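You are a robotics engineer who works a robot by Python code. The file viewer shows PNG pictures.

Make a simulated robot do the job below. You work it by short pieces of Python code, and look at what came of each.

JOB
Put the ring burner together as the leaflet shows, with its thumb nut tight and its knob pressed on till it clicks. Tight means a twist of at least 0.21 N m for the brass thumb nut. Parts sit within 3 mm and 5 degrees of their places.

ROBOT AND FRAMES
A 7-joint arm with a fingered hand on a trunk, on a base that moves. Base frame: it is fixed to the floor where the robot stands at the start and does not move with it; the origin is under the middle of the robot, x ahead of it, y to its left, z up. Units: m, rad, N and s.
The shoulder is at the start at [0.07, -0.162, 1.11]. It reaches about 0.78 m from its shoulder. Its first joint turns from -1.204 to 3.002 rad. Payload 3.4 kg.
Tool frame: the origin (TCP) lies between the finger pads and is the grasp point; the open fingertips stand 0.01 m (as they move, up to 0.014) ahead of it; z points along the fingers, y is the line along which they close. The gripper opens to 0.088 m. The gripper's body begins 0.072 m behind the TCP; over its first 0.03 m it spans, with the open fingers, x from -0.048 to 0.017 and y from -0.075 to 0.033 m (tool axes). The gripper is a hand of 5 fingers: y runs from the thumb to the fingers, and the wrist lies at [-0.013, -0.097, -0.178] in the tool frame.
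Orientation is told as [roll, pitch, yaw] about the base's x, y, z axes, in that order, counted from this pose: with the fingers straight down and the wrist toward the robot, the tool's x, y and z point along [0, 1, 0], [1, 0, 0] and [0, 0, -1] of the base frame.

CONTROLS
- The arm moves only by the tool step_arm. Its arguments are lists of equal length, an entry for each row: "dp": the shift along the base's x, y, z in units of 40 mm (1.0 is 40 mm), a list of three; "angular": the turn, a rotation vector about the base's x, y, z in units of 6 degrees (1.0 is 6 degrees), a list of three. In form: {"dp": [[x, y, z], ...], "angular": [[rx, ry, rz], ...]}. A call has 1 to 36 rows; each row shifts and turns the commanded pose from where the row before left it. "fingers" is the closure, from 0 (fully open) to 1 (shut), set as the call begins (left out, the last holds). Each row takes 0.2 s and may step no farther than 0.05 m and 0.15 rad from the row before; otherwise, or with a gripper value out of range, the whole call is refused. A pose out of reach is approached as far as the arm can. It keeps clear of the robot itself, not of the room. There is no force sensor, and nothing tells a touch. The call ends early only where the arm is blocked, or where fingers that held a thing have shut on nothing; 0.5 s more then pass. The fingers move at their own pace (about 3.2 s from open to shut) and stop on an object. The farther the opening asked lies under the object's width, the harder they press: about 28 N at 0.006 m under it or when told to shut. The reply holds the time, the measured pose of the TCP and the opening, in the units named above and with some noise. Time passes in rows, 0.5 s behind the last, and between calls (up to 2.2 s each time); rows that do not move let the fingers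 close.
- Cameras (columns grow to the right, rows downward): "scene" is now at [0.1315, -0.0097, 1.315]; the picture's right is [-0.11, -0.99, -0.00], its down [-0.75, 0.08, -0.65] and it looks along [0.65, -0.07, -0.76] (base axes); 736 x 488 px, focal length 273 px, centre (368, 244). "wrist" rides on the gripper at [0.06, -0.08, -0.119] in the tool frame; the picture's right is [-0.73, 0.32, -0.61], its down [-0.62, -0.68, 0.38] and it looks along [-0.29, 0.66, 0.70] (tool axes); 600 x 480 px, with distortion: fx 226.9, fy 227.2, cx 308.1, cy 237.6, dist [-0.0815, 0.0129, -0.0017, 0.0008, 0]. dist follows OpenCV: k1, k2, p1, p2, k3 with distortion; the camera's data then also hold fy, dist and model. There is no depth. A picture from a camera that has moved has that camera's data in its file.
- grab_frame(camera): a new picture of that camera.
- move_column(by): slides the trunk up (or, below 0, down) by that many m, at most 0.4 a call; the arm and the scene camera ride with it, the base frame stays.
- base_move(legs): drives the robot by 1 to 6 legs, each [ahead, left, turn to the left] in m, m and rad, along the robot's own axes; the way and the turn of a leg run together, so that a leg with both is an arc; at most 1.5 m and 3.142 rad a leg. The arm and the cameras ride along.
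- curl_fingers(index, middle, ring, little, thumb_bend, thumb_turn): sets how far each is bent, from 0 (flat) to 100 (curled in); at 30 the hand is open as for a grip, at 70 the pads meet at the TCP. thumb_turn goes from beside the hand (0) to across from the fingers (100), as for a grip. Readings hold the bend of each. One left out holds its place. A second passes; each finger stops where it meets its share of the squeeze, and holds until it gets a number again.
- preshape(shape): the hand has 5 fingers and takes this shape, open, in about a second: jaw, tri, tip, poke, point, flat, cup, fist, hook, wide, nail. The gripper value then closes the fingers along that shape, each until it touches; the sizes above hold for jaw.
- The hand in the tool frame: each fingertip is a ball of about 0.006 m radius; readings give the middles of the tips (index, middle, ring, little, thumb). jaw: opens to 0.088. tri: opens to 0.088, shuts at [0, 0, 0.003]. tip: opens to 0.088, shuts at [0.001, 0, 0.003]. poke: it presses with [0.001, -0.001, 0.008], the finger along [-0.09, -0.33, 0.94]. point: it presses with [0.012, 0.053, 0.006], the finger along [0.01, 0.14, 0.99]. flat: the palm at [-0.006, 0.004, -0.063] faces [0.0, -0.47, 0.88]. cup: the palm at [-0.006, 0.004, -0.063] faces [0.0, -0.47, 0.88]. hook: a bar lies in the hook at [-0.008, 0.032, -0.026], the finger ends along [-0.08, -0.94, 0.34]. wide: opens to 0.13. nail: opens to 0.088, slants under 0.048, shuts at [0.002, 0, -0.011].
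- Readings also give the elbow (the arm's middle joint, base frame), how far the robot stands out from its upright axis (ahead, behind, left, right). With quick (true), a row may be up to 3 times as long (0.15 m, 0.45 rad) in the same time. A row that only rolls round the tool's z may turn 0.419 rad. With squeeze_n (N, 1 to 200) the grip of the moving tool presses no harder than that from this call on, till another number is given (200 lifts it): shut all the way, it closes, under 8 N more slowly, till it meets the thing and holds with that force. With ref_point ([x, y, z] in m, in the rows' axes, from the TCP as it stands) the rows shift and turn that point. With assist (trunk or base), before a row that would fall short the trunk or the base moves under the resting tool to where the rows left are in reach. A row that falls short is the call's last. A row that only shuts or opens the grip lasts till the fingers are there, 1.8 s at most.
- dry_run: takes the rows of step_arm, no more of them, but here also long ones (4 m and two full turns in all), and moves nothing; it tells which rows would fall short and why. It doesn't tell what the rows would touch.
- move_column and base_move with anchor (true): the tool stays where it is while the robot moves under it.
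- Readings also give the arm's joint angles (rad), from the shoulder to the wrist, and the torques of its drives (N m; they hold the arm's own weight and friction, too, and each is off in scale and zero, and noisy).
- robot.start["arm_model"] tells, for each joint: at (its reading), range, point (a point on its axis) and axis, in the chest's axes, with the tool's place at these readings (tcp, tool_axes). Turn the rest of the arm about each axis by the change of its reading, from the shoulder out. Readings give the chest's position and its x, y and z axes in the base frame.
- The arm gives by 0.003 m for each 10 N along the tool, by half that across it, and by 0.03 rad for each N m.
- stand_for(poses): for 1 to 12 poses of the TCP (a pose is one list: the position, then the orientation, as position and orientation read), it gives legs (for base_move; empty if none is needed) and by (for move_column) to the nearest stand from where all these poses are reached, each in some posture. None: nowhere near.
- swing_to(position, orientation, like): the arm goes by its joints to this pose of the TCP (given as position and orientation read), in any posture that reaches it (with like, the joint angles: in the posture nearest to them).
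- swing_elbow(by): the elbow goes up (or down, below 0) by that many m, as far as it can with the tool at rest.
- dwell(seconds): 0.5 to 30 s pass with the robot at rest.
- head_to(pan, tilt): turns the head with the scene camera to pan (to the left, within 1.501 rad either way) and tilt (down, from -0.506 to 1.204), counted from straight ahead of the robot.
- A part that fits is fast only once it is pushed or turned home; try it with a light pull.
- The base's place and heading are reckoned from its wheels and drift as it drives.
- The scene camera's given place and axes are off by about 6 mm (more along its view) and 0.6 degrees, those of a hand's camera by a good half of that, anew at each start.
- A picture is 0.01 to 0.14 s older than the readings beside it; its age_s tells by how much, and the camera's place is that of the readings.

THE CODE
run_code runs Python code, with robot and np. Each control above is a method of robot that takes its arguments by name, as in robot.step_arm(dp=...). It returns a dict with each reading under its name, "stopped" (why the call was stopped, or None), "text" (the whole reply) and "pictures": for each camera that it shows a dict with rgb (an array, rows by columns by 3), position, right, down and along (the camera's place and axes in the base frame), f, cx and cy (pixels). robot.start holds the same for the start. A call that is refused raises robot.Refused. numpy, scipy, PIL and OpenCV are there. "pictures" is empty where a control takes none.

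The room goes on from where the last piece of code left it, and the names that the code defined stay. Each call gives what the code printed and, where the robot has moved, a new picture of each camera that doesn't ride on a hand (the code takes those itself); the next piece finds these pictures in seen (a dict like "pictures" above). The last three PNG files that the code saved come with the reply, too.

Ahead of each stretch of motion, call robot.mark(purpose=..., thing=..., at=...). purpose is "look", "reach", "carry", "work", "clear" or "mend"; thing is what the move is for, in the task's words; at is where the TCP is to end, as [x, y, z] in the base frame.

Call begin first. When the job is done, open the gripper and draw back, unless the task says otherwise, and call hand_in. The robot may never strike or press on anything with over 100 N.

Request:
begin()

```text
The code runs in /workdir/runs/start0.
clock: 0.0
position: [0.3188, 0.102, 1.1253]
orientation: [0.002, 0.0, 0.0]
grip_width: 0.0876
shape: jaw
bend: [30.0, 30.0, 30.0, 30.0, 30.0, 97.0]
fingertips: [[0.005, 0.0483, 0.0023], [-0.0089, 0.0502, 0.0025], [-0.0232, 0.0503, 0.0], [-0.036, 0.0489, -0.0159], [0.0006, -0.0503, 0.0012]]
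joint angles: [2.538, 0.099, -1.627, 2.033, -1.292, 1.41, -1.239]
joint torques: [6.79, 2.46, 2.36, -4.14, -0.49, 0.22, -0.01]
elbow: [0.2472, -0.1624, 1.3639]
trunk travel left (down, up): [-0.596, 0.344]
robot x, y, heading: [0.0014, 0.0016, 0.004]
stands out: [0.382, 0.261, 0.261, 0.261]
chest position: [0.0009, -0.0014, 1.1097]
chest axes: [[1.0, 0.0, -0.0003], [0.0, 1.0, 0.0006], [0.0003, -0.0006, 1.0]]
head pan, tilt: [-0.108, 0.857]
at 0 s; pictures: scene
```

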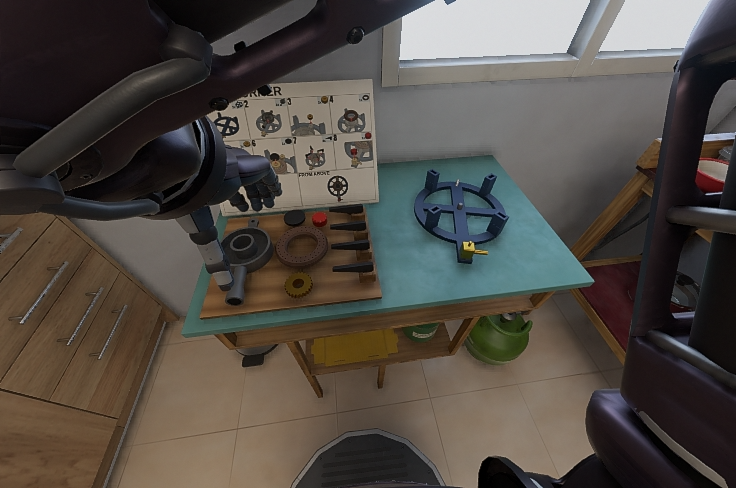

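```python
from PIL import Image
import cv2, json
print(robot.start.keys())
print(robot.start['arm_model'])
s=robot.grab_frame(camera='scene')
print(s.keys()); 
p=s['pictures']['scene']; print({k:v for k,v in p.items() if k!='rgb'})
def crop(p,box,sc,name):
    im=Image.fromarray(p['rgb']).crop(box); im=im.resize((int(im.width*sc),int(im.height*sc)),Image.LANCZOS); im.save(name)
crop(p,(190,70,390,220),6,'a.png')
crop(p,(190,140,530,330),4,'b.png')
w=robot.grab_frame(camera='wrist')['pictures']['wrist']; print({k:v for k,v in w.items() if k!='rgb'})
crop(w,(0,0,600,480),2,'c.png')
```

```text
dict_keys(['stopped', 'text', 'clock', 'position', 'orientation', 'grip_width', 'shape', 'bend', 'fingertips', 'joint angles', 'joint torques', 'elbow', 'trunk travel left (down, up)', 'robot x, y, heading', 'stands out', 'chest position', 'chest axes', 'head pan, tilt', 'pictures', 'arm_model'])
{'at': [2.53788, 0.09861, -1.62682, 2.03278, -1.29189, 1.40988, -1.23901], 'range': [[-1.15192, 2.96706], [-0.40143, 2.56563], [-2.56563, 2.56563], [0.03491, 2.51327], [-2.86234, 2.86234], [-1.41372, 1.41372], [-3.00197, 3.00197]], 'point': [[0.0697, -0.0944, 0.0001], [0.0697, -0.161, 0.0001], [0.122, -0.17, 0.0761], [0.247, -0.1629, 0.2547], [0.2493, -0.0748, 0.2494], [0.2208, 0.0908, 0.1922], [0.2539, 0.0908, 0.1483]], 'axis': [[0.0, -1.0, 0.0006], [0.8235, -0.0004, -0.5674], [0.5646, -0.098, 0.8195], [-0.819, 0.056, 0.571], [-0.1605, 0.9331, -0.3218], [-0.755, -0.326, -0.5689], [0.6018, -0.0002, -0.7986]], 'slides': [False, False, False, False, False, False, False], 'tcp': [0.3177, 0.1034, 0.0144], 'tool_axes': [[-0.0001, 1.0, -0.0004], [1.0, 0.0001, 0.0], [0.0, -0.0004, -1.0]]}
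dict_keys(['stopped', 'text', 'taken', 'pictures'])
{'position': array([ 0.1315, -0.0097,  1.315 ]), 'right': array([-1.082e-01, -9.941e-01, -6.000e-04]), 'down': array([-0.752 ,  0.0822, -0.654 ]), 'along': array([ 0.6502, -0.0703, -0.7565]), 'f': 273.2, 'cx': 368.0, 'cy': 244.0, 'age_s': 0.094}
{'position': array([0.238 , 0.1621, 1.2441]), 'right': array([ 0.3224, -0.7267,  0.6066]), 'down': array([-0.6815, -0.623 , -0.384 ]), 'along': array([ 0.6569, -0.2896, -0.6961]), 'f': 226.9, 'cx': 308.1, 'cy': 237.6, 'fy': 227.2, 'dist': array([-0.0815,  0.0129, -0.0017,  0.0008,  0.    ]), 'model': 'radial', 'age_s': 0.078}
at 0 s; pictures: a.png, b.png, c.png
```

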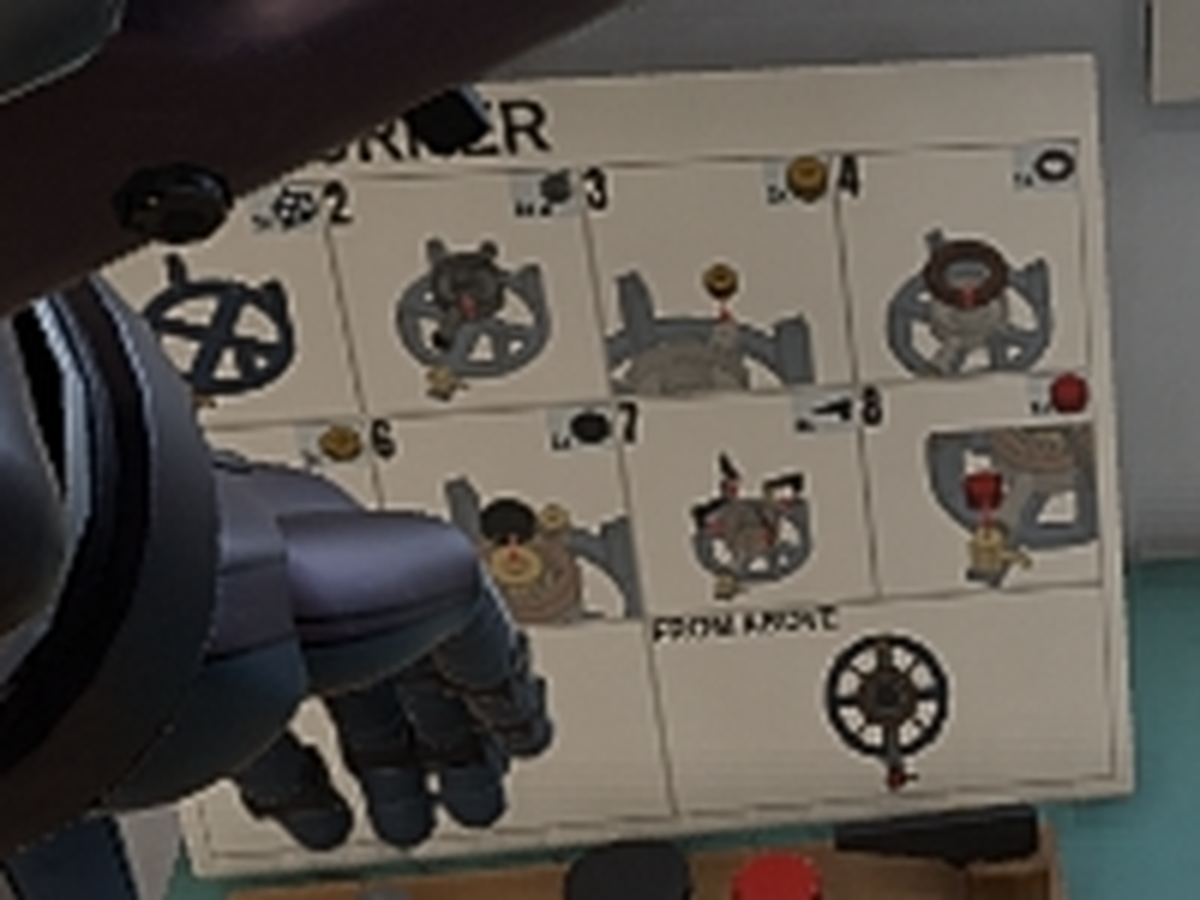

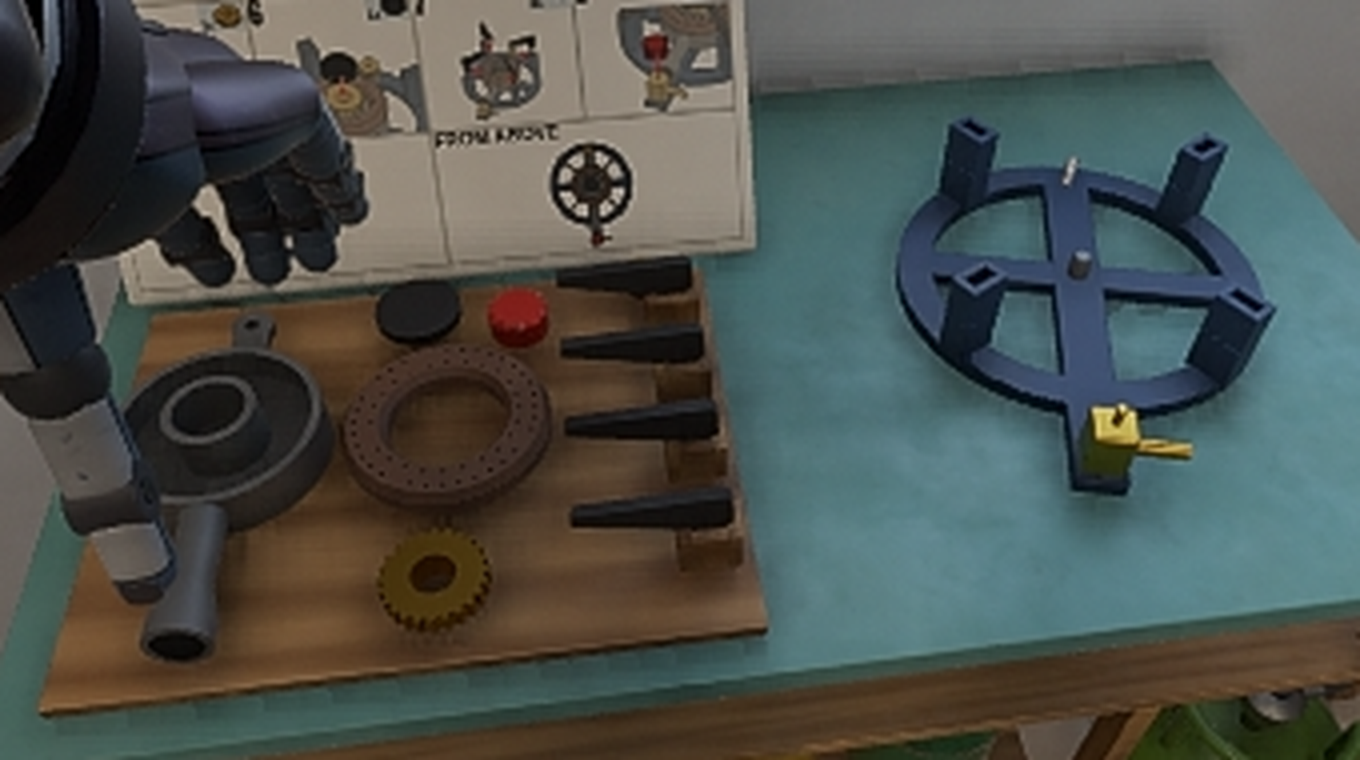

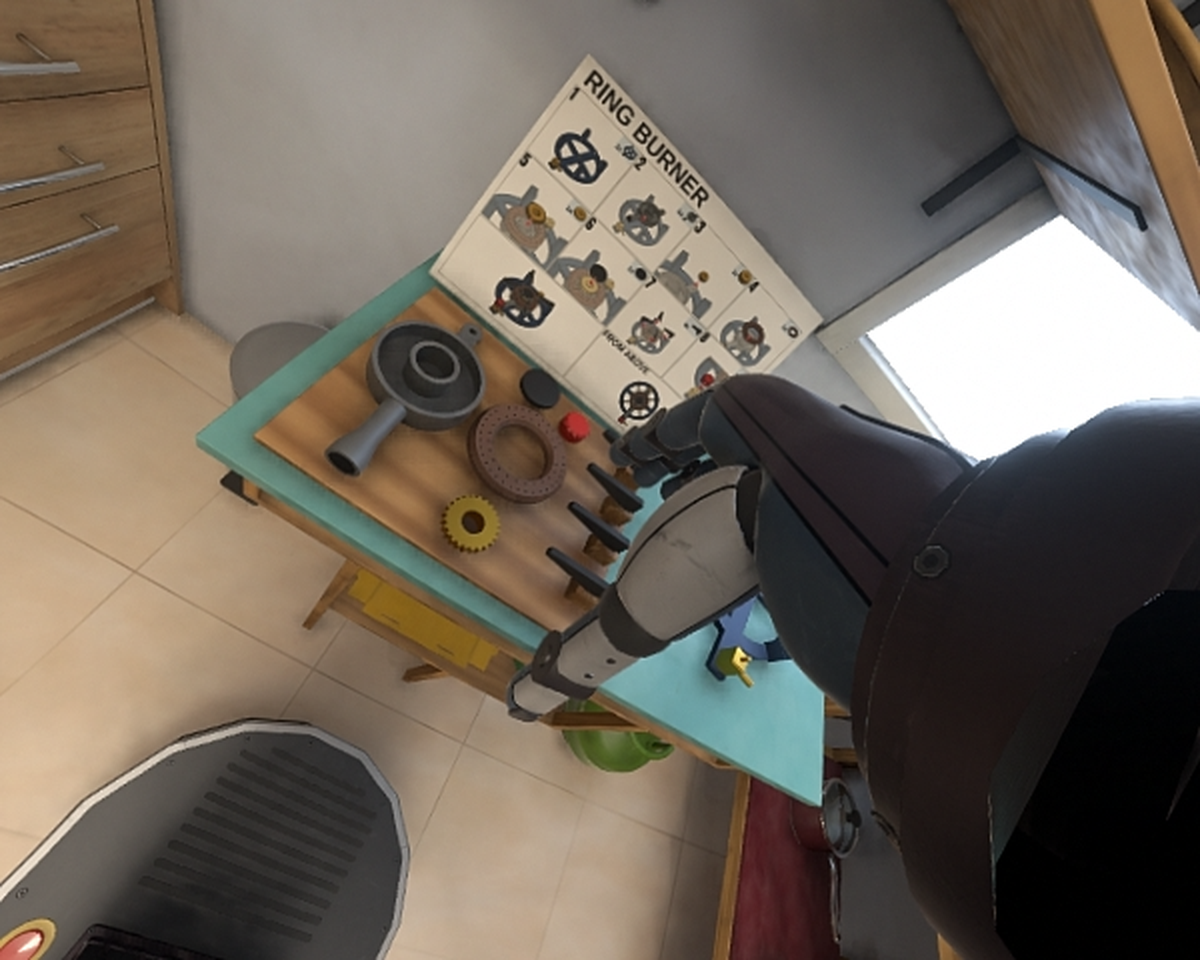

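```python
def avg(cam,n=8):
    acc=None
    for i in range(n):
        p=robot.grab_frame(camera=cam)['pictures'][cam]
        acc=p['rgb'].astype(float) if acc is None else acc+p['rgb']
    p=dict(p); p['rgb']=np.clip(acc/n,0,255).astype(np.uint8); return p
S0=avg('scene'); W0=avg('wrist')
def ray(p,uv):
    uv=np.array(uv,float).reshape(-1,2)
    if 'dist' in p:
        K=np.array([[p['f'],0,p['cx']],[0,p['fy'],p['cy']],[0,0,1]])
        n=cv2.undistortPointsIter(uv.reshape(-1,1,2),K,np.array(p['dist']),None,None,(3,100,1e-9)).reshape(-1,2)
    else: n=(uv-[p['cx'],p['cy']])/p['f']
    d=n[:,:1]*p['right']+n[:,1:]*p['down']+p['along']
    return d/np.linalg.norm(d,axis=1,keepdims=True)
def proj(p,X):
    X=np.array(X,float).reshape(-1,3)-p['position']
    x=X@p['right'];y=X@p['down'];z=X@p['along']
    x=x/z;y=y/z
    if 'dist' in p:
        k1,k2,p1,p2,k3=p['dist'];r2=x*x+y*y;k=1+k1*r2+k2*r2**2+k3*r2**3
        x,y=x*k+2*p1*x*y+p2*(r2+2*x*x), y*k+p1*(r2+2*y*y)+2*p2*x*y
        return np.c_[x*p['f']+p['cx'],y*p['fy']+p['cy']]
    return np.c_[x*p['f']+p['cx'],y*p['f']+p['cy']]
def onz(p,uv,z):
    d=ray(p,uv); t=(z-p['position'][2])/d[:,2]; return p['position']+d*t[:,None]
def tri(*obs):
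    A=np.zeros((3,3));b=np.zeros(3)
    for p,uv in obs:
        d=ray(p,uv)[0];M=np.eye(3)-np.outer(d,d);A+=M;b+=M@p['position']
    X=np.linalg.solve(A,b)
    return X,[np.round(proj(p,X)[0]-uv,1) for p,uv in obs]
np.set_printoptions(precision=4,suppress=True)
for n,a,b in [('gear',(298.3,283.3),(236.5,261.5)),('knob',(319.7,217.5),(287.3,212.5)),('cap',(294.5,216.5),(270,193.5)),('body',(242,242.5),(217,180)),('tray c',(200.3,317.5),(127.5,218)),('table c',(182,335),(98.5,218.5)),('valve',(470,242.5),(369,331)),('leaf tr',(372.3,79.3),(411,161)),('leaf bl',(222.5,216),(215,136)),('lug',(254,221),(236,166))]:
    print(n,*tri((S0,a),(W0,b)))
crop(W0,(200,15,420,235),5,'a.png')
crop(W0,(110,130,350,330),5,'b.png')
crop(S0,(190,140,530,330),4,'c.png')
```

```text
gear [0.4602 0.1045 0.8201] [array([-0.4,  1.2]), array([ 1.1, -0.7])]
knob [0.6869 0.0637 0.7938] [array([-0. ,  0.7]), array([ 0.5, -0.5])]
cap [0.7003 0.1333 0.792 ] [array([-0. ,  0.8]), array([ 0.6, -0.5])]
body [0.5949 0.2469 0.8168] [array([-0.2,  0.9]), array([ 0.8, -0.5])]
tray c [0.4119 0.3033 0.799 ] [array([-1.6,  2.1]), array([ 2.9, -0.7])]
table c [0.3851 0.3366 0.786 ] [array([-1.6,  1.8]), array([ 2.8, -0.5])]
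valve [ 0.5167 -0.2886  0.8338] [array([-0.4,  2.4]), array([ 1.6, -1.3])]
leaf tr [ 0.9126 -0.1054  1.0598] [array([-0.1, -0.7]), array([-0.4,  0.5])]
leaf bl [0.7577 0.3509 0.7629] [array([-0. ,  0.6]), array([ 0.5, -0.4])]
lug [0.7119 0.25   0.7749] [array([-0.1,  1. ]), array([ 0.8, -0.6])]
at 0 s; pictures: a.png, b.png, c.png
```

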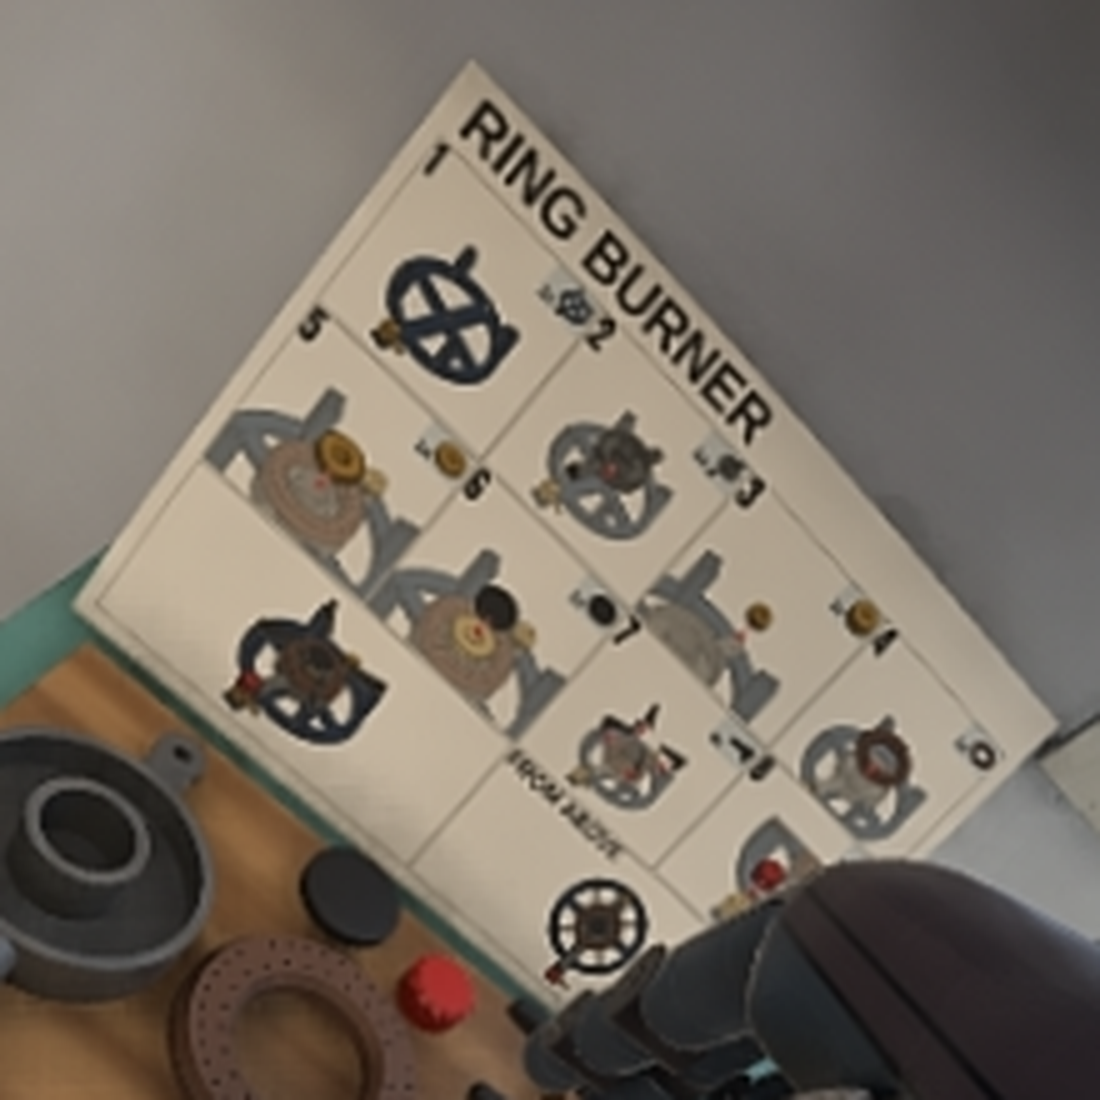

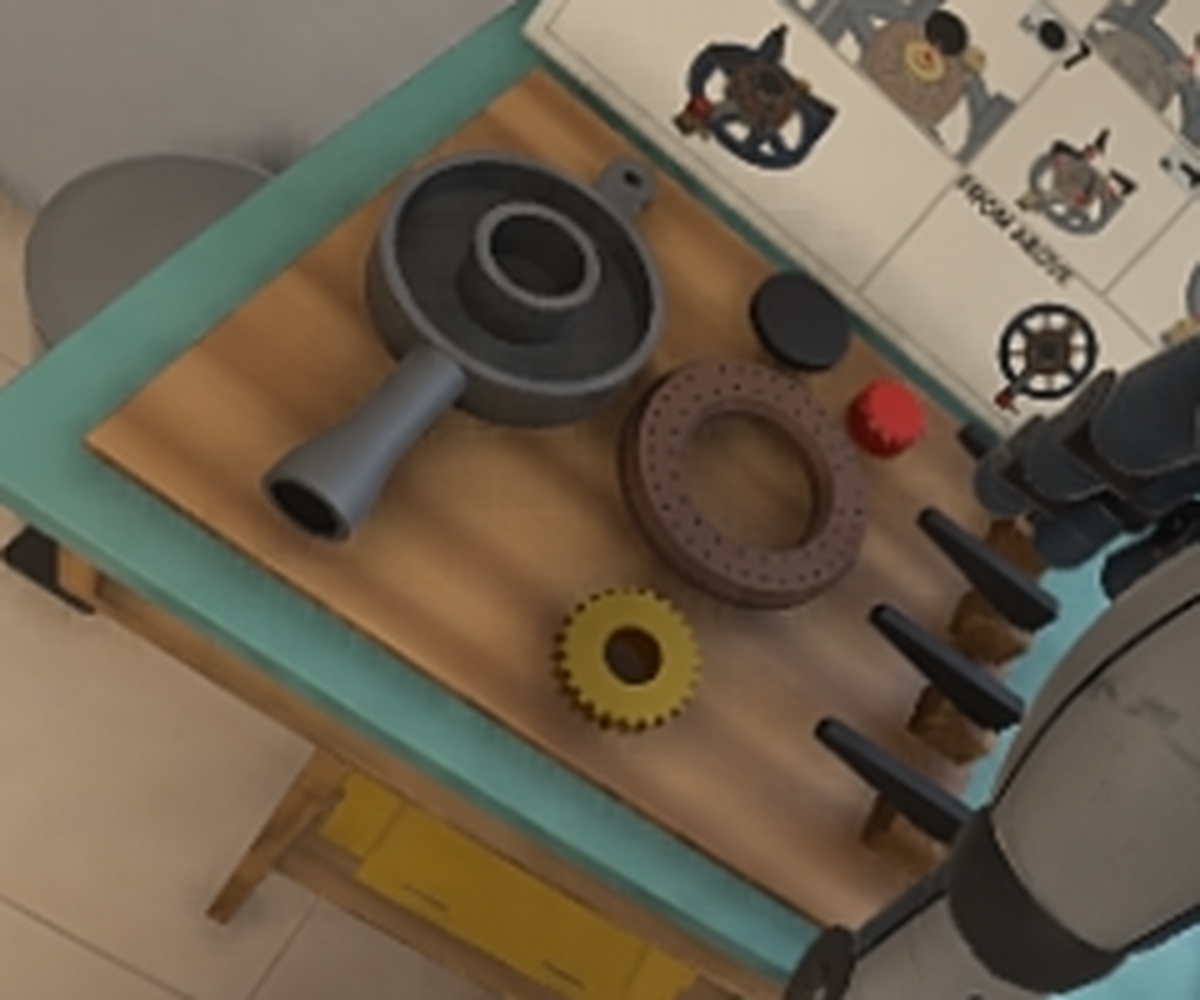

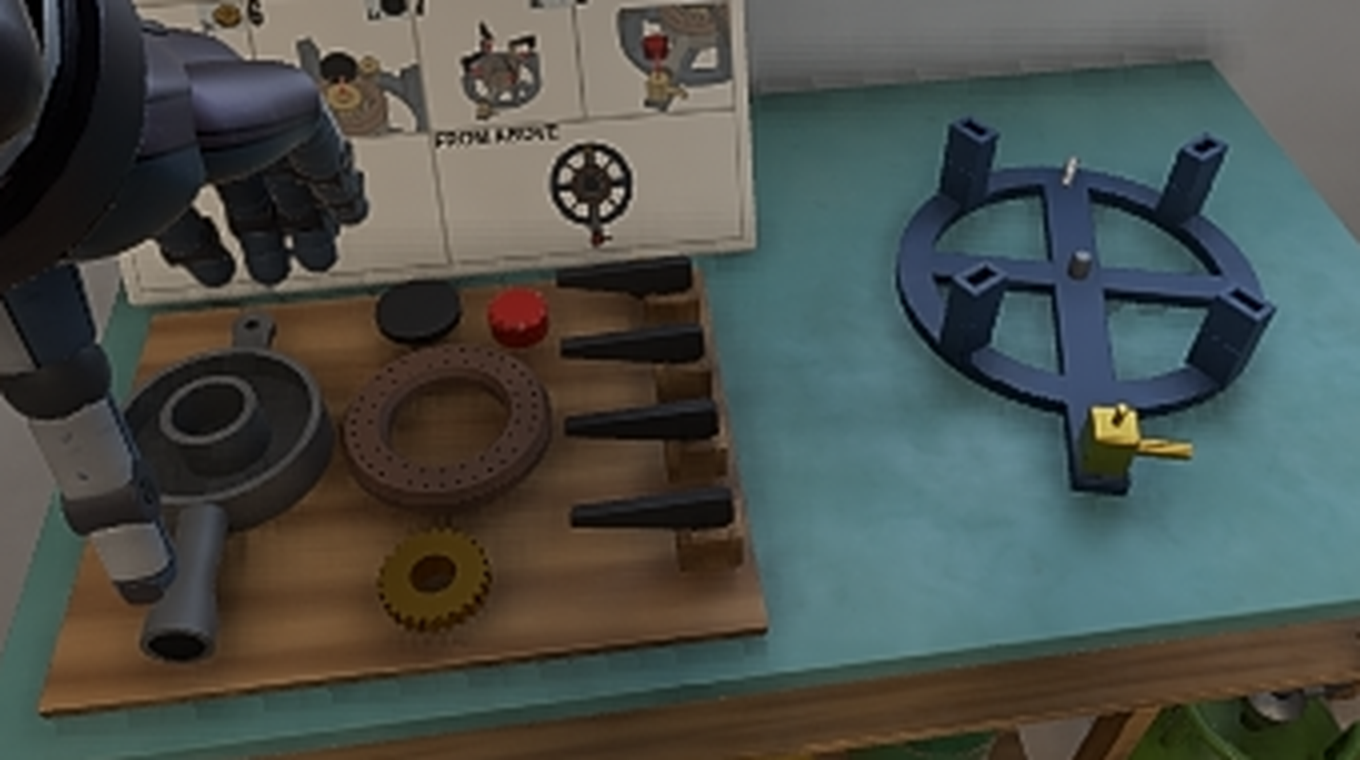

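```python
def crop(p,box,sc,name,g=1.0):
    a=p['rgb']
    if g!=1: a=(255*(a/255.)**g).astype(np.uint8)
    im=Image.fromarray(a).crop(box); im=im.resize((int(im.width*sc),int(im.height*sc)),Image.BICUBIC); im.save(name)
crop(S0,(0,0,736,488),2,'a.png',0.6)
crop(S0,(180,190,400,340),6,'b.png',0.6)
crop(W0,(90,120,430,420),4,'c.png',0.7)
```

```text
at 0 s; pictures: a.png, b.png, c.png
```

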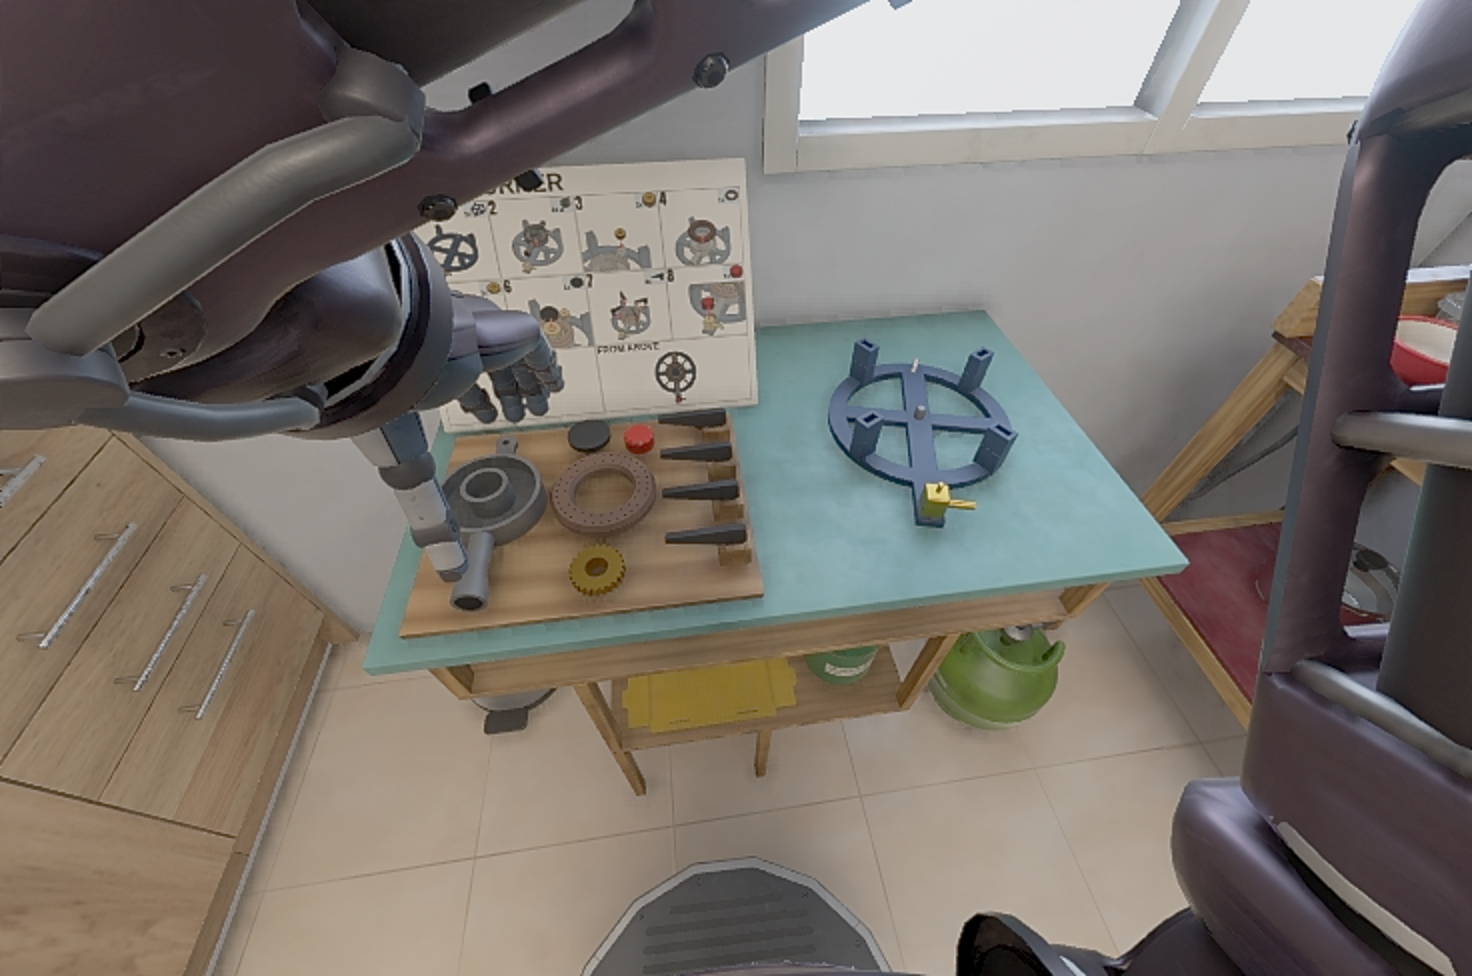

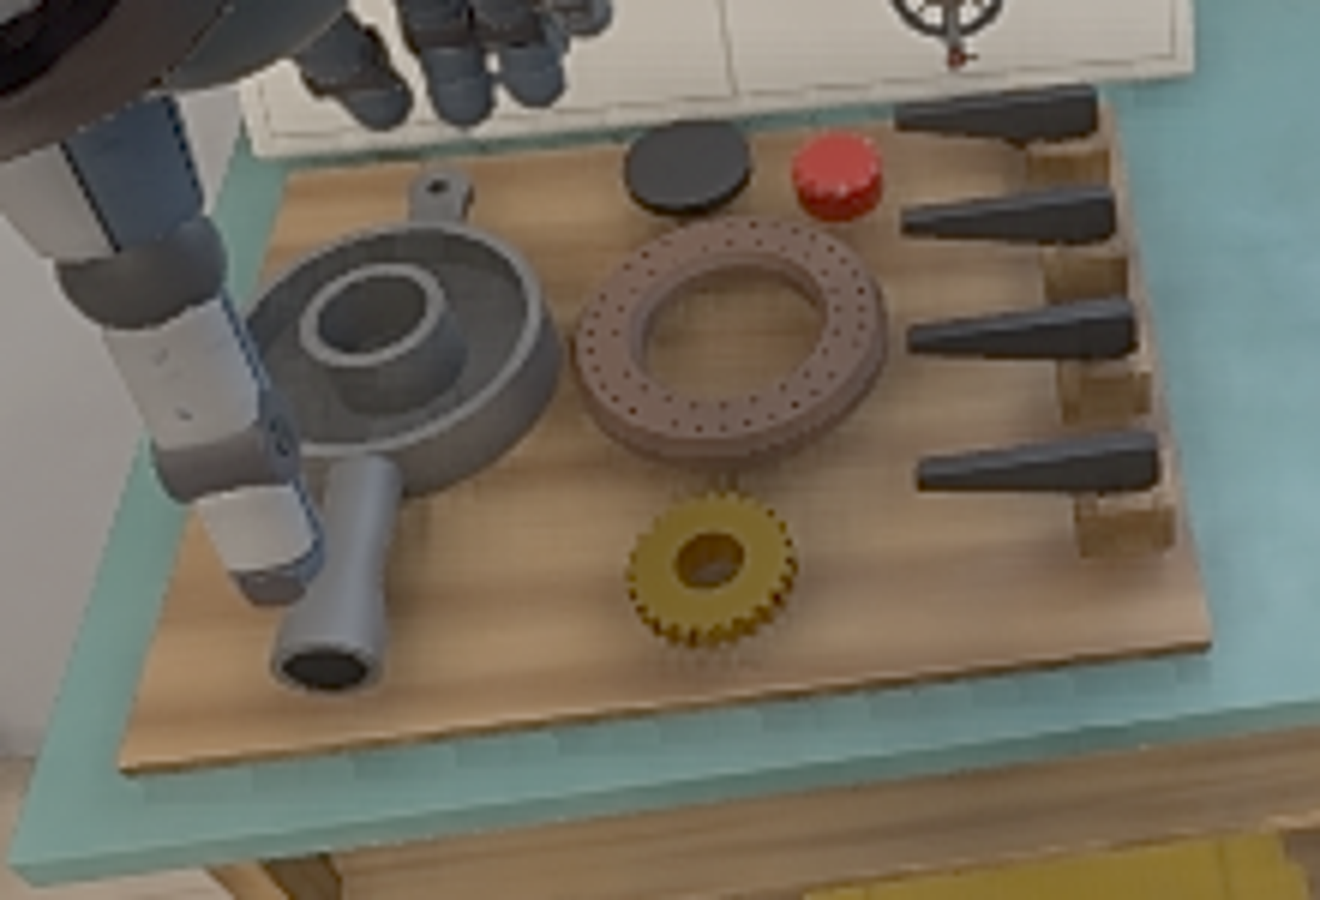

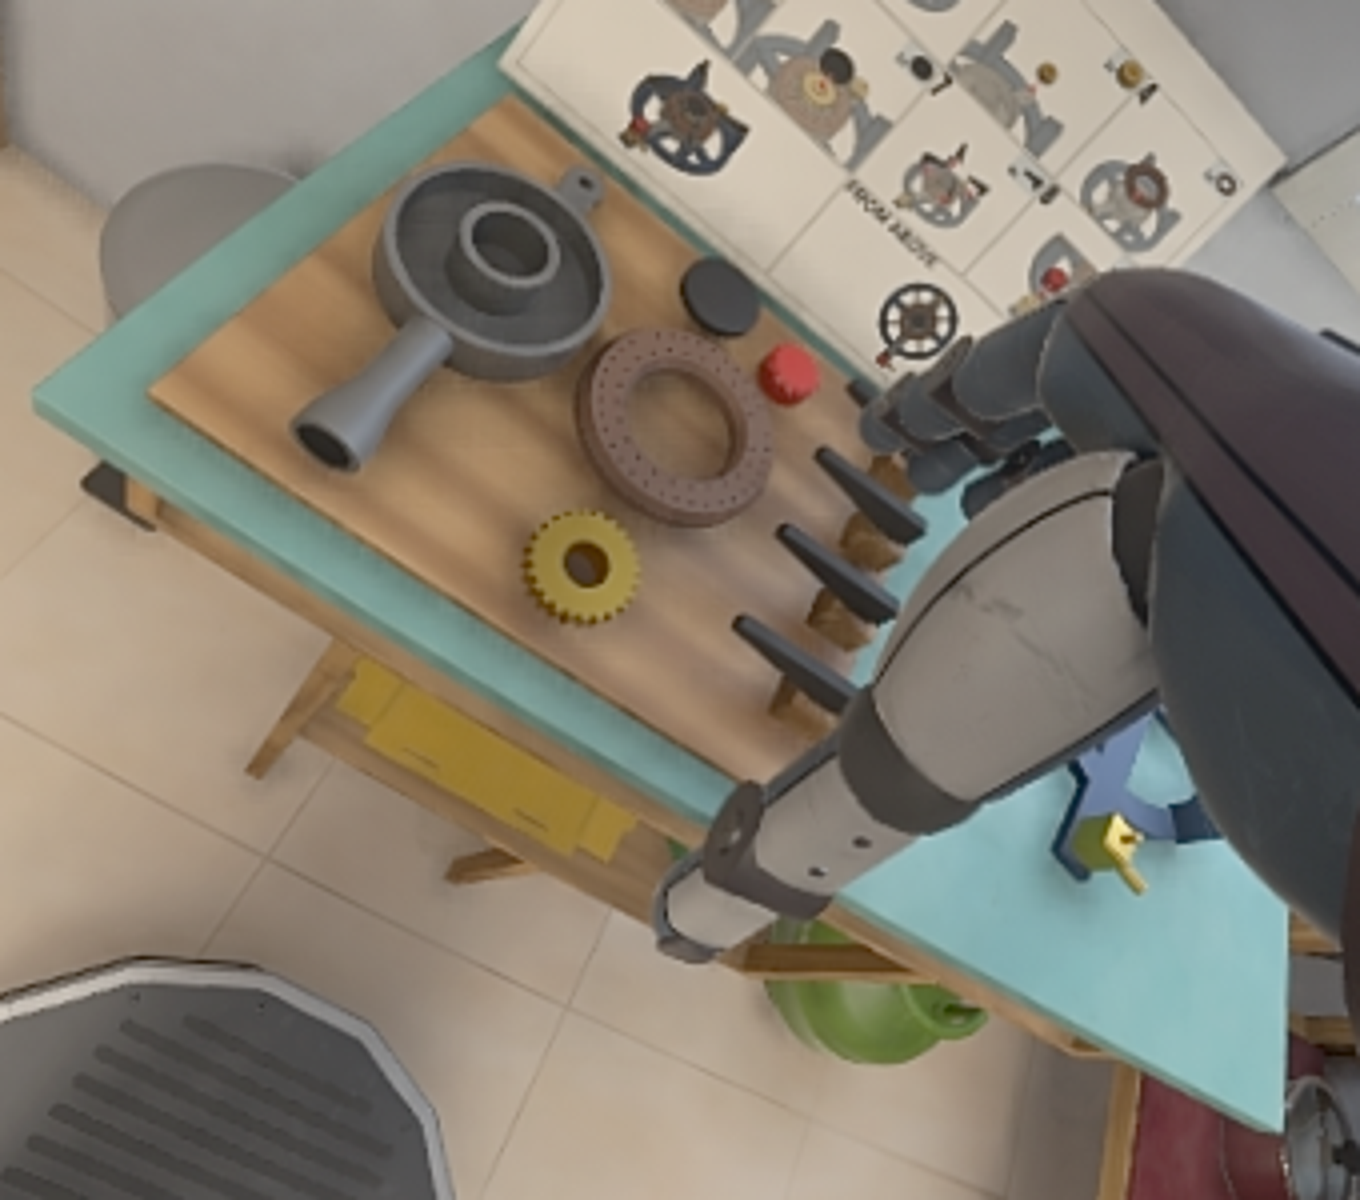

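```python
print('table',onz(S0,[(182,335),(594,281),(492.5,155.5)],0.78))
print('stand c',onz(S0,[(460,208)],0.79),'stud',onz(S0,[(457,185.5)],0.79))
print('floor',onz(S0,[(320,396),(380,388),(372,430),(497,360)],0.0))
print('leg1',tri((S0,(320.5,396)),(W0,(153.5,313))))
print('leg2',tri((S0,(380,387.5)),(W0,(202.5,338.5))))
print('yellow',tri((S0,(318,366)),(W0,(181.5,306))), tri((S0,(389,355.5)),(W0,(233.5,334))))
print('base front',tri((S0,(374,429)),(W0,(165,370))))
from scipy.spatial.transform import Rotation as Rot
AM=robot.start['arm_model']
q0=np.array(AM['at']);QP=np.array(AM['point']);QA=np.array(AM['axis']);QA/=np.linalg.norm(QA,axis=1,keepdims=True);QR=np.array(AM['range'])
R0=np.array([[0,1,0],[1,0,0],[0,0,-1.]]).T
def Rof(o): return Rot.from_euler('xyz',o).as_matrix()@R0
def oof(R): return Rot.from_matrix(R@R0.T).as_euler('xyz')
def rod(a,t):
    K=np.array([[0,-a[2],a[1]],[a[2],0,-a[0]],[-a[1],a[0],0]]);return np.eye(3)+np.sin(t)*K+(1-np.cos(t))*K@K
def fk(q):
    R=np.eye(3);t=np.zeros(3);pts=[];axs=[]
    for i in range(7):
        pts.append(R@QP[i]+t);axs.append(R@QA[i])
        Ri=rod(QA[i],q[i]-q0[i]); t=t+R@(QP[i]-Ri@QP[i]); R=R@Ri
    return R@np.array(AM['tcp'])+t, R@np.array(AM['tool_axes']).T, np.array(pts),np.array(axs)
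print(fk(np.zeros(7)))
print(robot.stand_for(poses=[[0.6,0.25,0.81,0,0,0],[0.66,-0.33,0.82,0,0,-0.2],[0.78,-0.35,0.81,0,0,-0.9],[0.78,-0.35,0.81,0,0,0.7],[0.7,0.13,0.8,0,0,0]]))
```

```text
table [[ 0.3915  0.3385  0.78  ]
 [ 0.4218 -0.5674  0.78  ]
 [ 0.9606 -0.5496  0.78  ]]
stand c [[ 0.6896 -0.3353  0.79  ]] stud [[ 0.7921 -0.3602  0.79  ]]
floor [[ 0.4259  0.1665  0.    ]
 [ 0.4289 -0.094   0.    ]
 [ 0.281  -0.0413  0.    ]
 [ 0.4872 -0.6514  0.    ]]
leg1 (array([ 0.4334,  0.1734, -0.0517]), [array([-0.5,  1. ]), array([ 1. , -0.4])])
leg2 (array([ 0.4558, -0.1012, -0.1127]), [array([-0.1,  0.2]), array([ 0.2, -0.1])])
yellow (array([0.4197, 0.1172, 0.4147]), [array([ 0.2, -0.4]), array([-0.4,  0.2])]) (array([ 0.4651, -0.122 ,  0.2877]), [array([-0.2,  0.8]), array([ 0.6, -0.4])])
base front (array([ 0.2697, -0.0341, -0.0346]), [array([-3.5,  5.7]), array([ 5.9, -2.1])])
(array([ 0.0404, -0.1488, -0.7701]), array([[-0.    ,  0.7989, -0.6014],
       [ 1.    , -0.0003, -0.0005],
       [-0.0006, -0.6014, -0.7989]]), array([[ 0.0697, -0.0944,  0.0001],
       [ 0.0697, -0.161 ,  0.0002],
       [ 0.0698, -0.161 , -0.0925],
       [ 0.0983, -0.1611, -0.3088],
       [ 0.0698, -0.1612, -0.3923],
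       [ 0.0699, -0.1613, -0.5698],
       [ 0.07  , -0.1614, -0.6248]]), array([[ 0.    , -1.    ,  0.0006],
       [-1.    , -0.0001, -0.0004],
       [ 0.0004, -0.0006, -1.    ],
       [-0.0001, -1.    ,  0.0006],
       [ 0.0005, -0.0006, -1.    ],
       [-0.    , -1.    ,  0.0005],
       [ 0.0005, -0.0005, -1.    ]]))
{'stopped': None, 'text': 'legs: [[0.15, -0.15, 0.0], [0.0, 0.0, 1.047]]\nby: -0.1', 'legs': [[0.15, -0.15, 0.0], [0.0, 0.0, 1.047]], 'by': -0.1, 'pictures': {}}
at 0 s; pictures: scene
```

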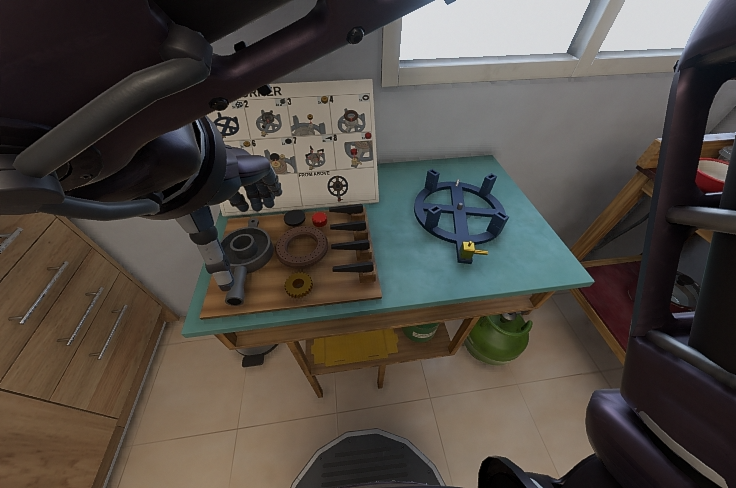

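```python
SH=np.array([0.0697,-0.161,0.0]); EL0=np.array([0.0286,0,-0.3088]); WR0=np.array([0,0,-0.5698])
P00,R00,_,_=fk(np.zeros(7))
WT=R00.T@(SH+WR0-P00); print(WT)
def Rz(a): return rod(np.array([0,0,1.]),a)
q4s=np.linspace(0.2,2.513,400); d4=np.array([np.linalg.norm(EL0+rod(np.array([0,-1.,0]),a)@(WR0-EL0)) for a in q4s])
def iks(P,R,base,n=72,margin=0.04):
    bx,by,bh,bz=base
    Rb=Rz(bh); Pc=Rb.T@(np.array(P)-[bx,by,bz]); Rc=Rb.T@R
    w=Pc+Rc@WT-SH; d=np.linalg.norm(w)
    if d>0.568 or d<d4.min(): return np.zeros((0,7)),np.zeros((0,3))
    q4=np.interp(-d,-d4,q4s); R4=rod(np.array([0,-1.,0]),q4); w0=EL0+R4@(WR0-EL0)
    Rr=Rot.align_vectors([w/d],[w0/np.linalg.norm(w0)])[0]
    Rs=Rot.from_rotvec(np.linspace(0,2*np.pi,n,endpoint=False)[:,None]*w/d)*Rr
    e=-Rs.as_euler('YXZ'); Rw=Rot.from_matrix(R4.T)*Rs.inv()*Rot.from_matrix(Rc@R00.T); f=-Rw.as_euler('ZYZ')
    el=(Rs.apply(EL0)+SH)@Rb.T+[bx,by,bz]
    wrap=lambda a:(a+np.pi)%(2*np.pi)-np.pi
    out=[];eo=[]
    for ee in (e,np.c_[wrap(e[:,0]+np.pi),wrap(np.pi-e[:,1]),wrap(e[:,2]+np.pi)]):
        for ff in (f,np.c_[wrap(f[:,0]+np.pi),-f[:,1],wrap(f[:,2]+np.pi)]):
            q=np.c_[ee,np.full(n,q4),ff]; ok=((q>QR[:,0]+margin)&(q<QR[:,1]-margin)).all(1); out.append(q[ok]);eo.append(el[ok])
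    return np.vstack(out),np.vstack(eo)
def yawmap(P,base):
    s=''
    for y in range(-180,180,10):
        q,_=iks(P,Rof([0,0,np.radians(y)]),base); s+=('|' if y==0 else '')+('#' if len(q)>3 else '+' if len(q) else '.')
    return s
T={'body':(0.6,0.25,0.82),'cap':(0.7,0.13,0.8),'crown':(0.48,0.11,0.8),'sup1':(0.47,-0.03,0.85),'sup4':(0.68,-0.03,0.85),'ctr':(0.69,-0.335,0.84),'stud':(0.79,-0.36,0.81),'FL':(0.76,-0.29,0.88),'NL':(0.64,-0.27,0.88),'FR':(0.73,-0.4,0.88),'NR':(0.62,-0.38,0.88),'valve':(0.54,-0.3,0.85)}
for base in [(0.13,-0.12,0.6,1.11),(0.13,-0.12,0.6,1.3),(0.13,-0.2,1.0,1.11),(0.13,-0.2,1.0,1.3)]:
    print(base)
    for k,v in T.items(): print('%6s'%k,yawmap(v,base))
```

```text
[-0.0123 -0.0971 -0.1777]
(0.13, -0.12, 0.6, 1.11)
  body ................##|#############.....
   cap ..............####|#############.....
 crown ######....+++++###|##################
  sup1 ###############+..|..........########
  sup4 .......+......++##|################..
   ctr ..+###############|#############.....
  stud ......+###########|########..........
    FL ......############|###########.......
    NL ##################|##################
    FR ....##############|##########........
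    NR ##################|##################
 valve ###########.......|...###############
(0.13, -0.12, 0.6, 1.3)
  body ..................|..######..........
   cap ..................|#######...........
 crown ##..........++####|##################
  sup1 ###########++...+#|##################
  sup4 ........##########|##############....
   ctr ....##############|###########.......
  stud ...........#######|###...............
    FL .......###########|#########.........
    NL ##################|##################
    FR ......############|#######...........
    NR ##################|##################
 valve ##################|##################
(0.13, -0.2, 1.0, 1.11)
  body ...............###|##############....
   cap ............######|##############....
 crown #####+.......+++##|+#################
  sup1 ######+#+++.++....|...........#######
  sup4 .......###########|#################.
   ctr ##################|###############...
  stud .....+############|##########........
    FL .....#############|############......
    NL ##################|##################
    FR ...###############|###########.......
    NR ##################|##################
 valve #########.........|.....#############
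(0.13, -0.2, 1.0, 1.3)
  body ..................|...######.........
   cap ..................|########..........
 crown ###......#++++####|##################
  sup1 ##############+..+|##################
  sup4 .......###########|################..
   ctr .+################|##############....
  stud ..........########|#####.............
    FL .....#############|###########.......
    NL ##################|##################
    FR ....##############|#########.........
    NR ##################|##################
 valve ##################|##################
at 0 s; pictures: none, as the robot has not moved
```

```python
def arcleg(dx,dy,th):
    if abs(th)<1e-6: return [dx,dy,0]
    V=np.array([[np.sin(th),-(1-np.cos(th))],[1-np.cos(th),np.sin(th)]])/th
    v=np.linalg.solve(V,[dx,dy]); return [float(v[0]),float(v[1]),th]
robot.mark(purpose='reach',thing='burner body',at=[0.6,0.25,0.82])
r=robot.base_move(legs=[arcleg(0.115,-0.12,0.6)]); print(r['text'])
r=robot.head_to(pan=-0.5,tilt=0.9); print(r['text'])
S1=avg('scene');W1=avg('wrist')
crop(S1,(0,0,736,488),2,'a.png',0.7);crop(W1,(0,0,600,480),2,'b.png',0.8)
```

```text
clock: 1.9
position: [0.3234, 0.1434, 1.1226]
orientation: [0.002, 0.002, 0.617]
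grip_width: 0.0876
shape: jaw
bend: [30.0, 30.0, 30.0, 30.0, 30.0, 97.0]
fingertips: [[0.005, 0.0483, 0.0023], [-0.0089, 0.0502, 0.0025], [-0.0232, 0.0503, 0.0], [-0.036, 0.0489, -0.0159], [0.0006, -0.0503, 0.0012]]
joint angles: [2.538, 0.096, -1.627, 2.03, -1.292, 1.41, -1.239]
joint torques: [6.73, 1.84, 2.44, -4.38, -0.5, 0.21, -0.03]
elbow: [0.4143, -0.1148, 1.3647]
trunk travel left (down, up): [-0.596, 0.344]
robot x, y, heading: [0.1188, -0.1221, 0.618]
stands out: [0.384, 0.261, 0.261, 0.261]
chest position: [0.1233, -0.1246, 1.111]
chest axes: [[0.8165, 0.5774, -0.0016], [-0.5774, 0.8165, 0.0023], [0.0026, -0.0009, 1.0]]
head pan, tilt: [-0.108, 0.857]
clock: 3.2
position: [0.3203, 0.1428, 1.1246]
orientation: [0.002, 0.001, 0.617]
grip_width: 0.0876
shape: jaw
bend: [30.0, 30.0, 30.0, 30.0, 30.0, 97.0]
fingertips: [[0.005, 0.0483, 0.0023], [-0.0089, 0.0502, 0.0025], [-0.0232, 0.0503, 0.0], [-0.036, 0.0489, -0.0159], [0.0006, -0.0503, 0.0012]]
joint angles: [2.538, 0.099, -1.627, 2.032, -1.293, 1.41, -1.239]
joint torques: [6.85, 2.41, 2.4, -4.06, -0.49, 0.21, -0.04]
elbow: [0.4206, -0.1136, 1.3661]
trunk travel left (down, up): [-0.596, 0.344]
robot x, y, heading: [0.1185, -0.1219, 0.618]
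stands out: [0.383, 0.261, 0.261, 0.261]
chest position: [0.1204, -0.1235, 1.11]
chest axes: [[0.8162, 0.5778, -0.0003], [-0.5778, 0.8162, 0.0006], [0.0006, -0.0004, 1.0]]
head pan, tilt: [-0.497, 0.901]
at 3 s; pictures: scene, a.png, b.png
```

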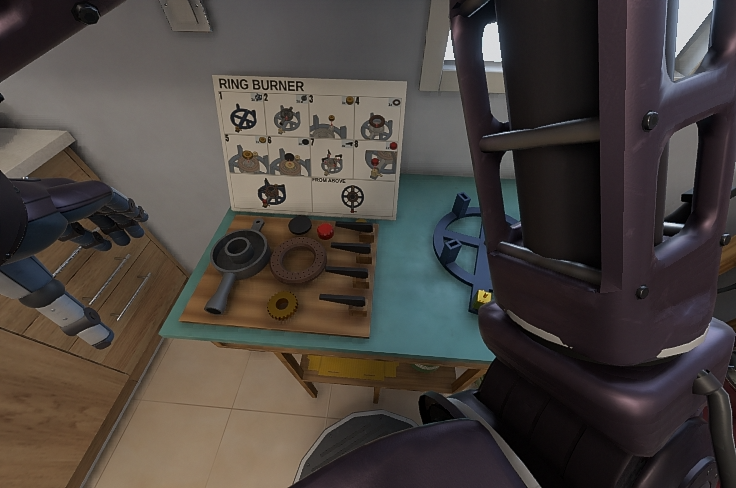

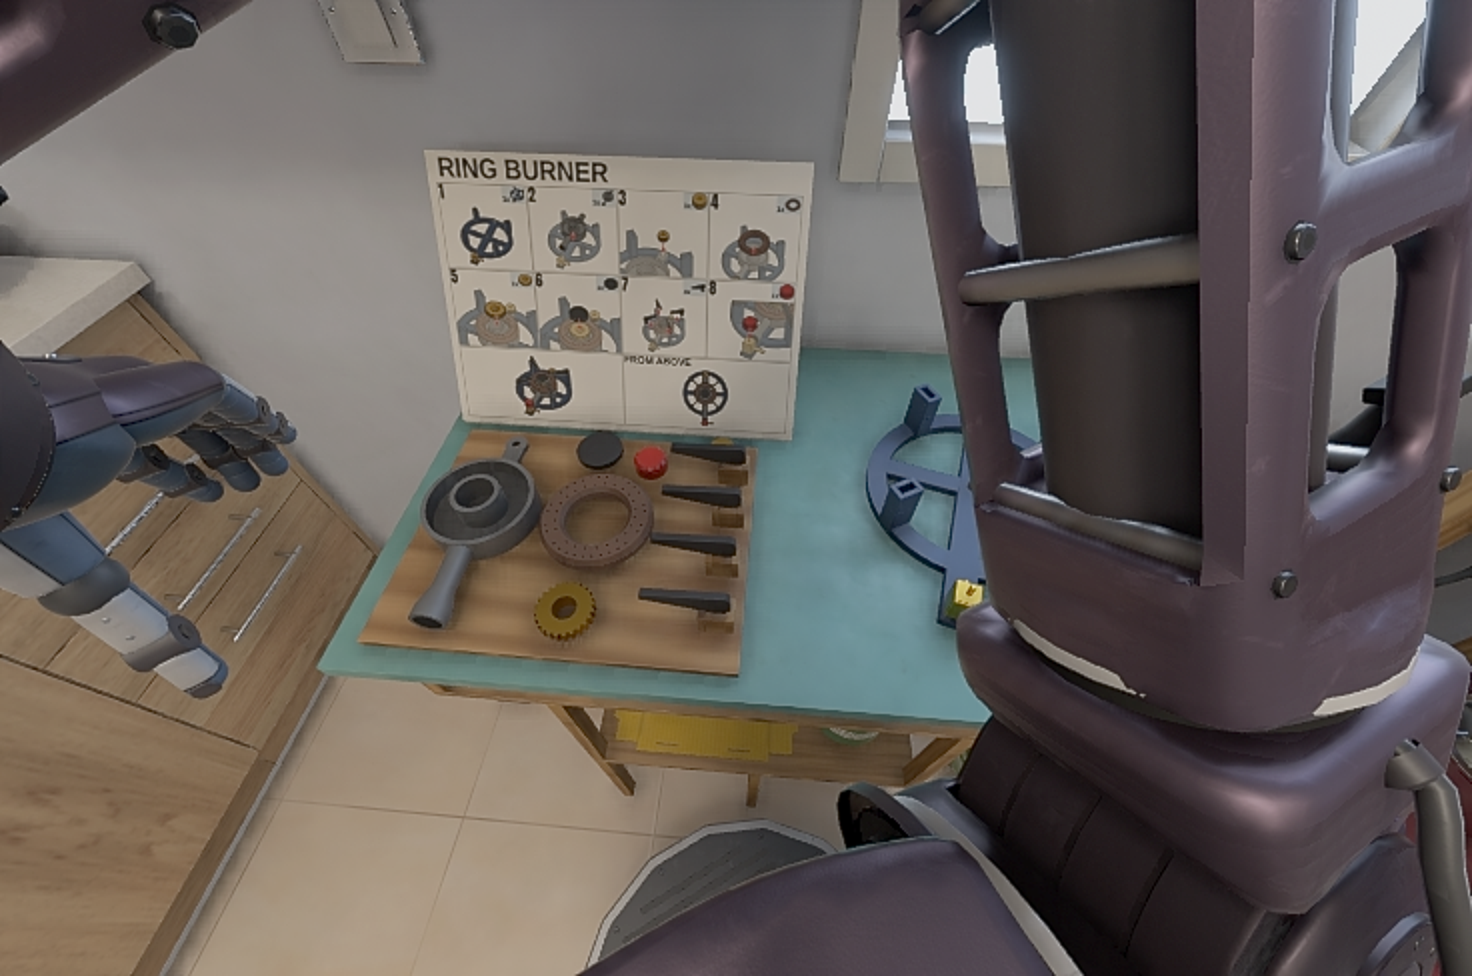

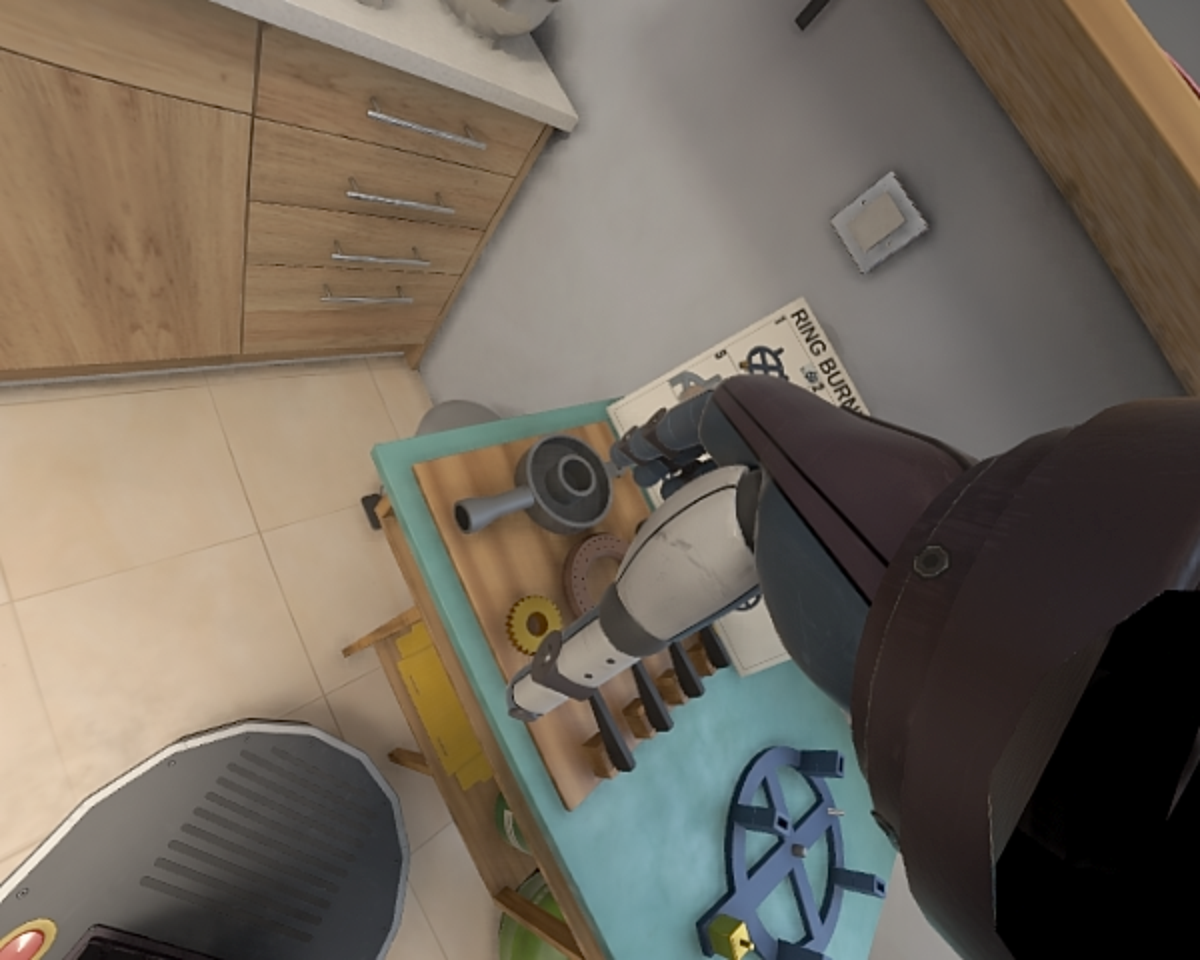

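```python
crop(S1,(205,68,415,228),7,'a.png',0.8)
crop(S1,(170,205,390,345),6.5,'b.png',0.6)
crop(W1,(270,300,450,480),6,'c.png',0.7)
```

```text
at 3 s; pictures: a.png, b.png, c.png
```

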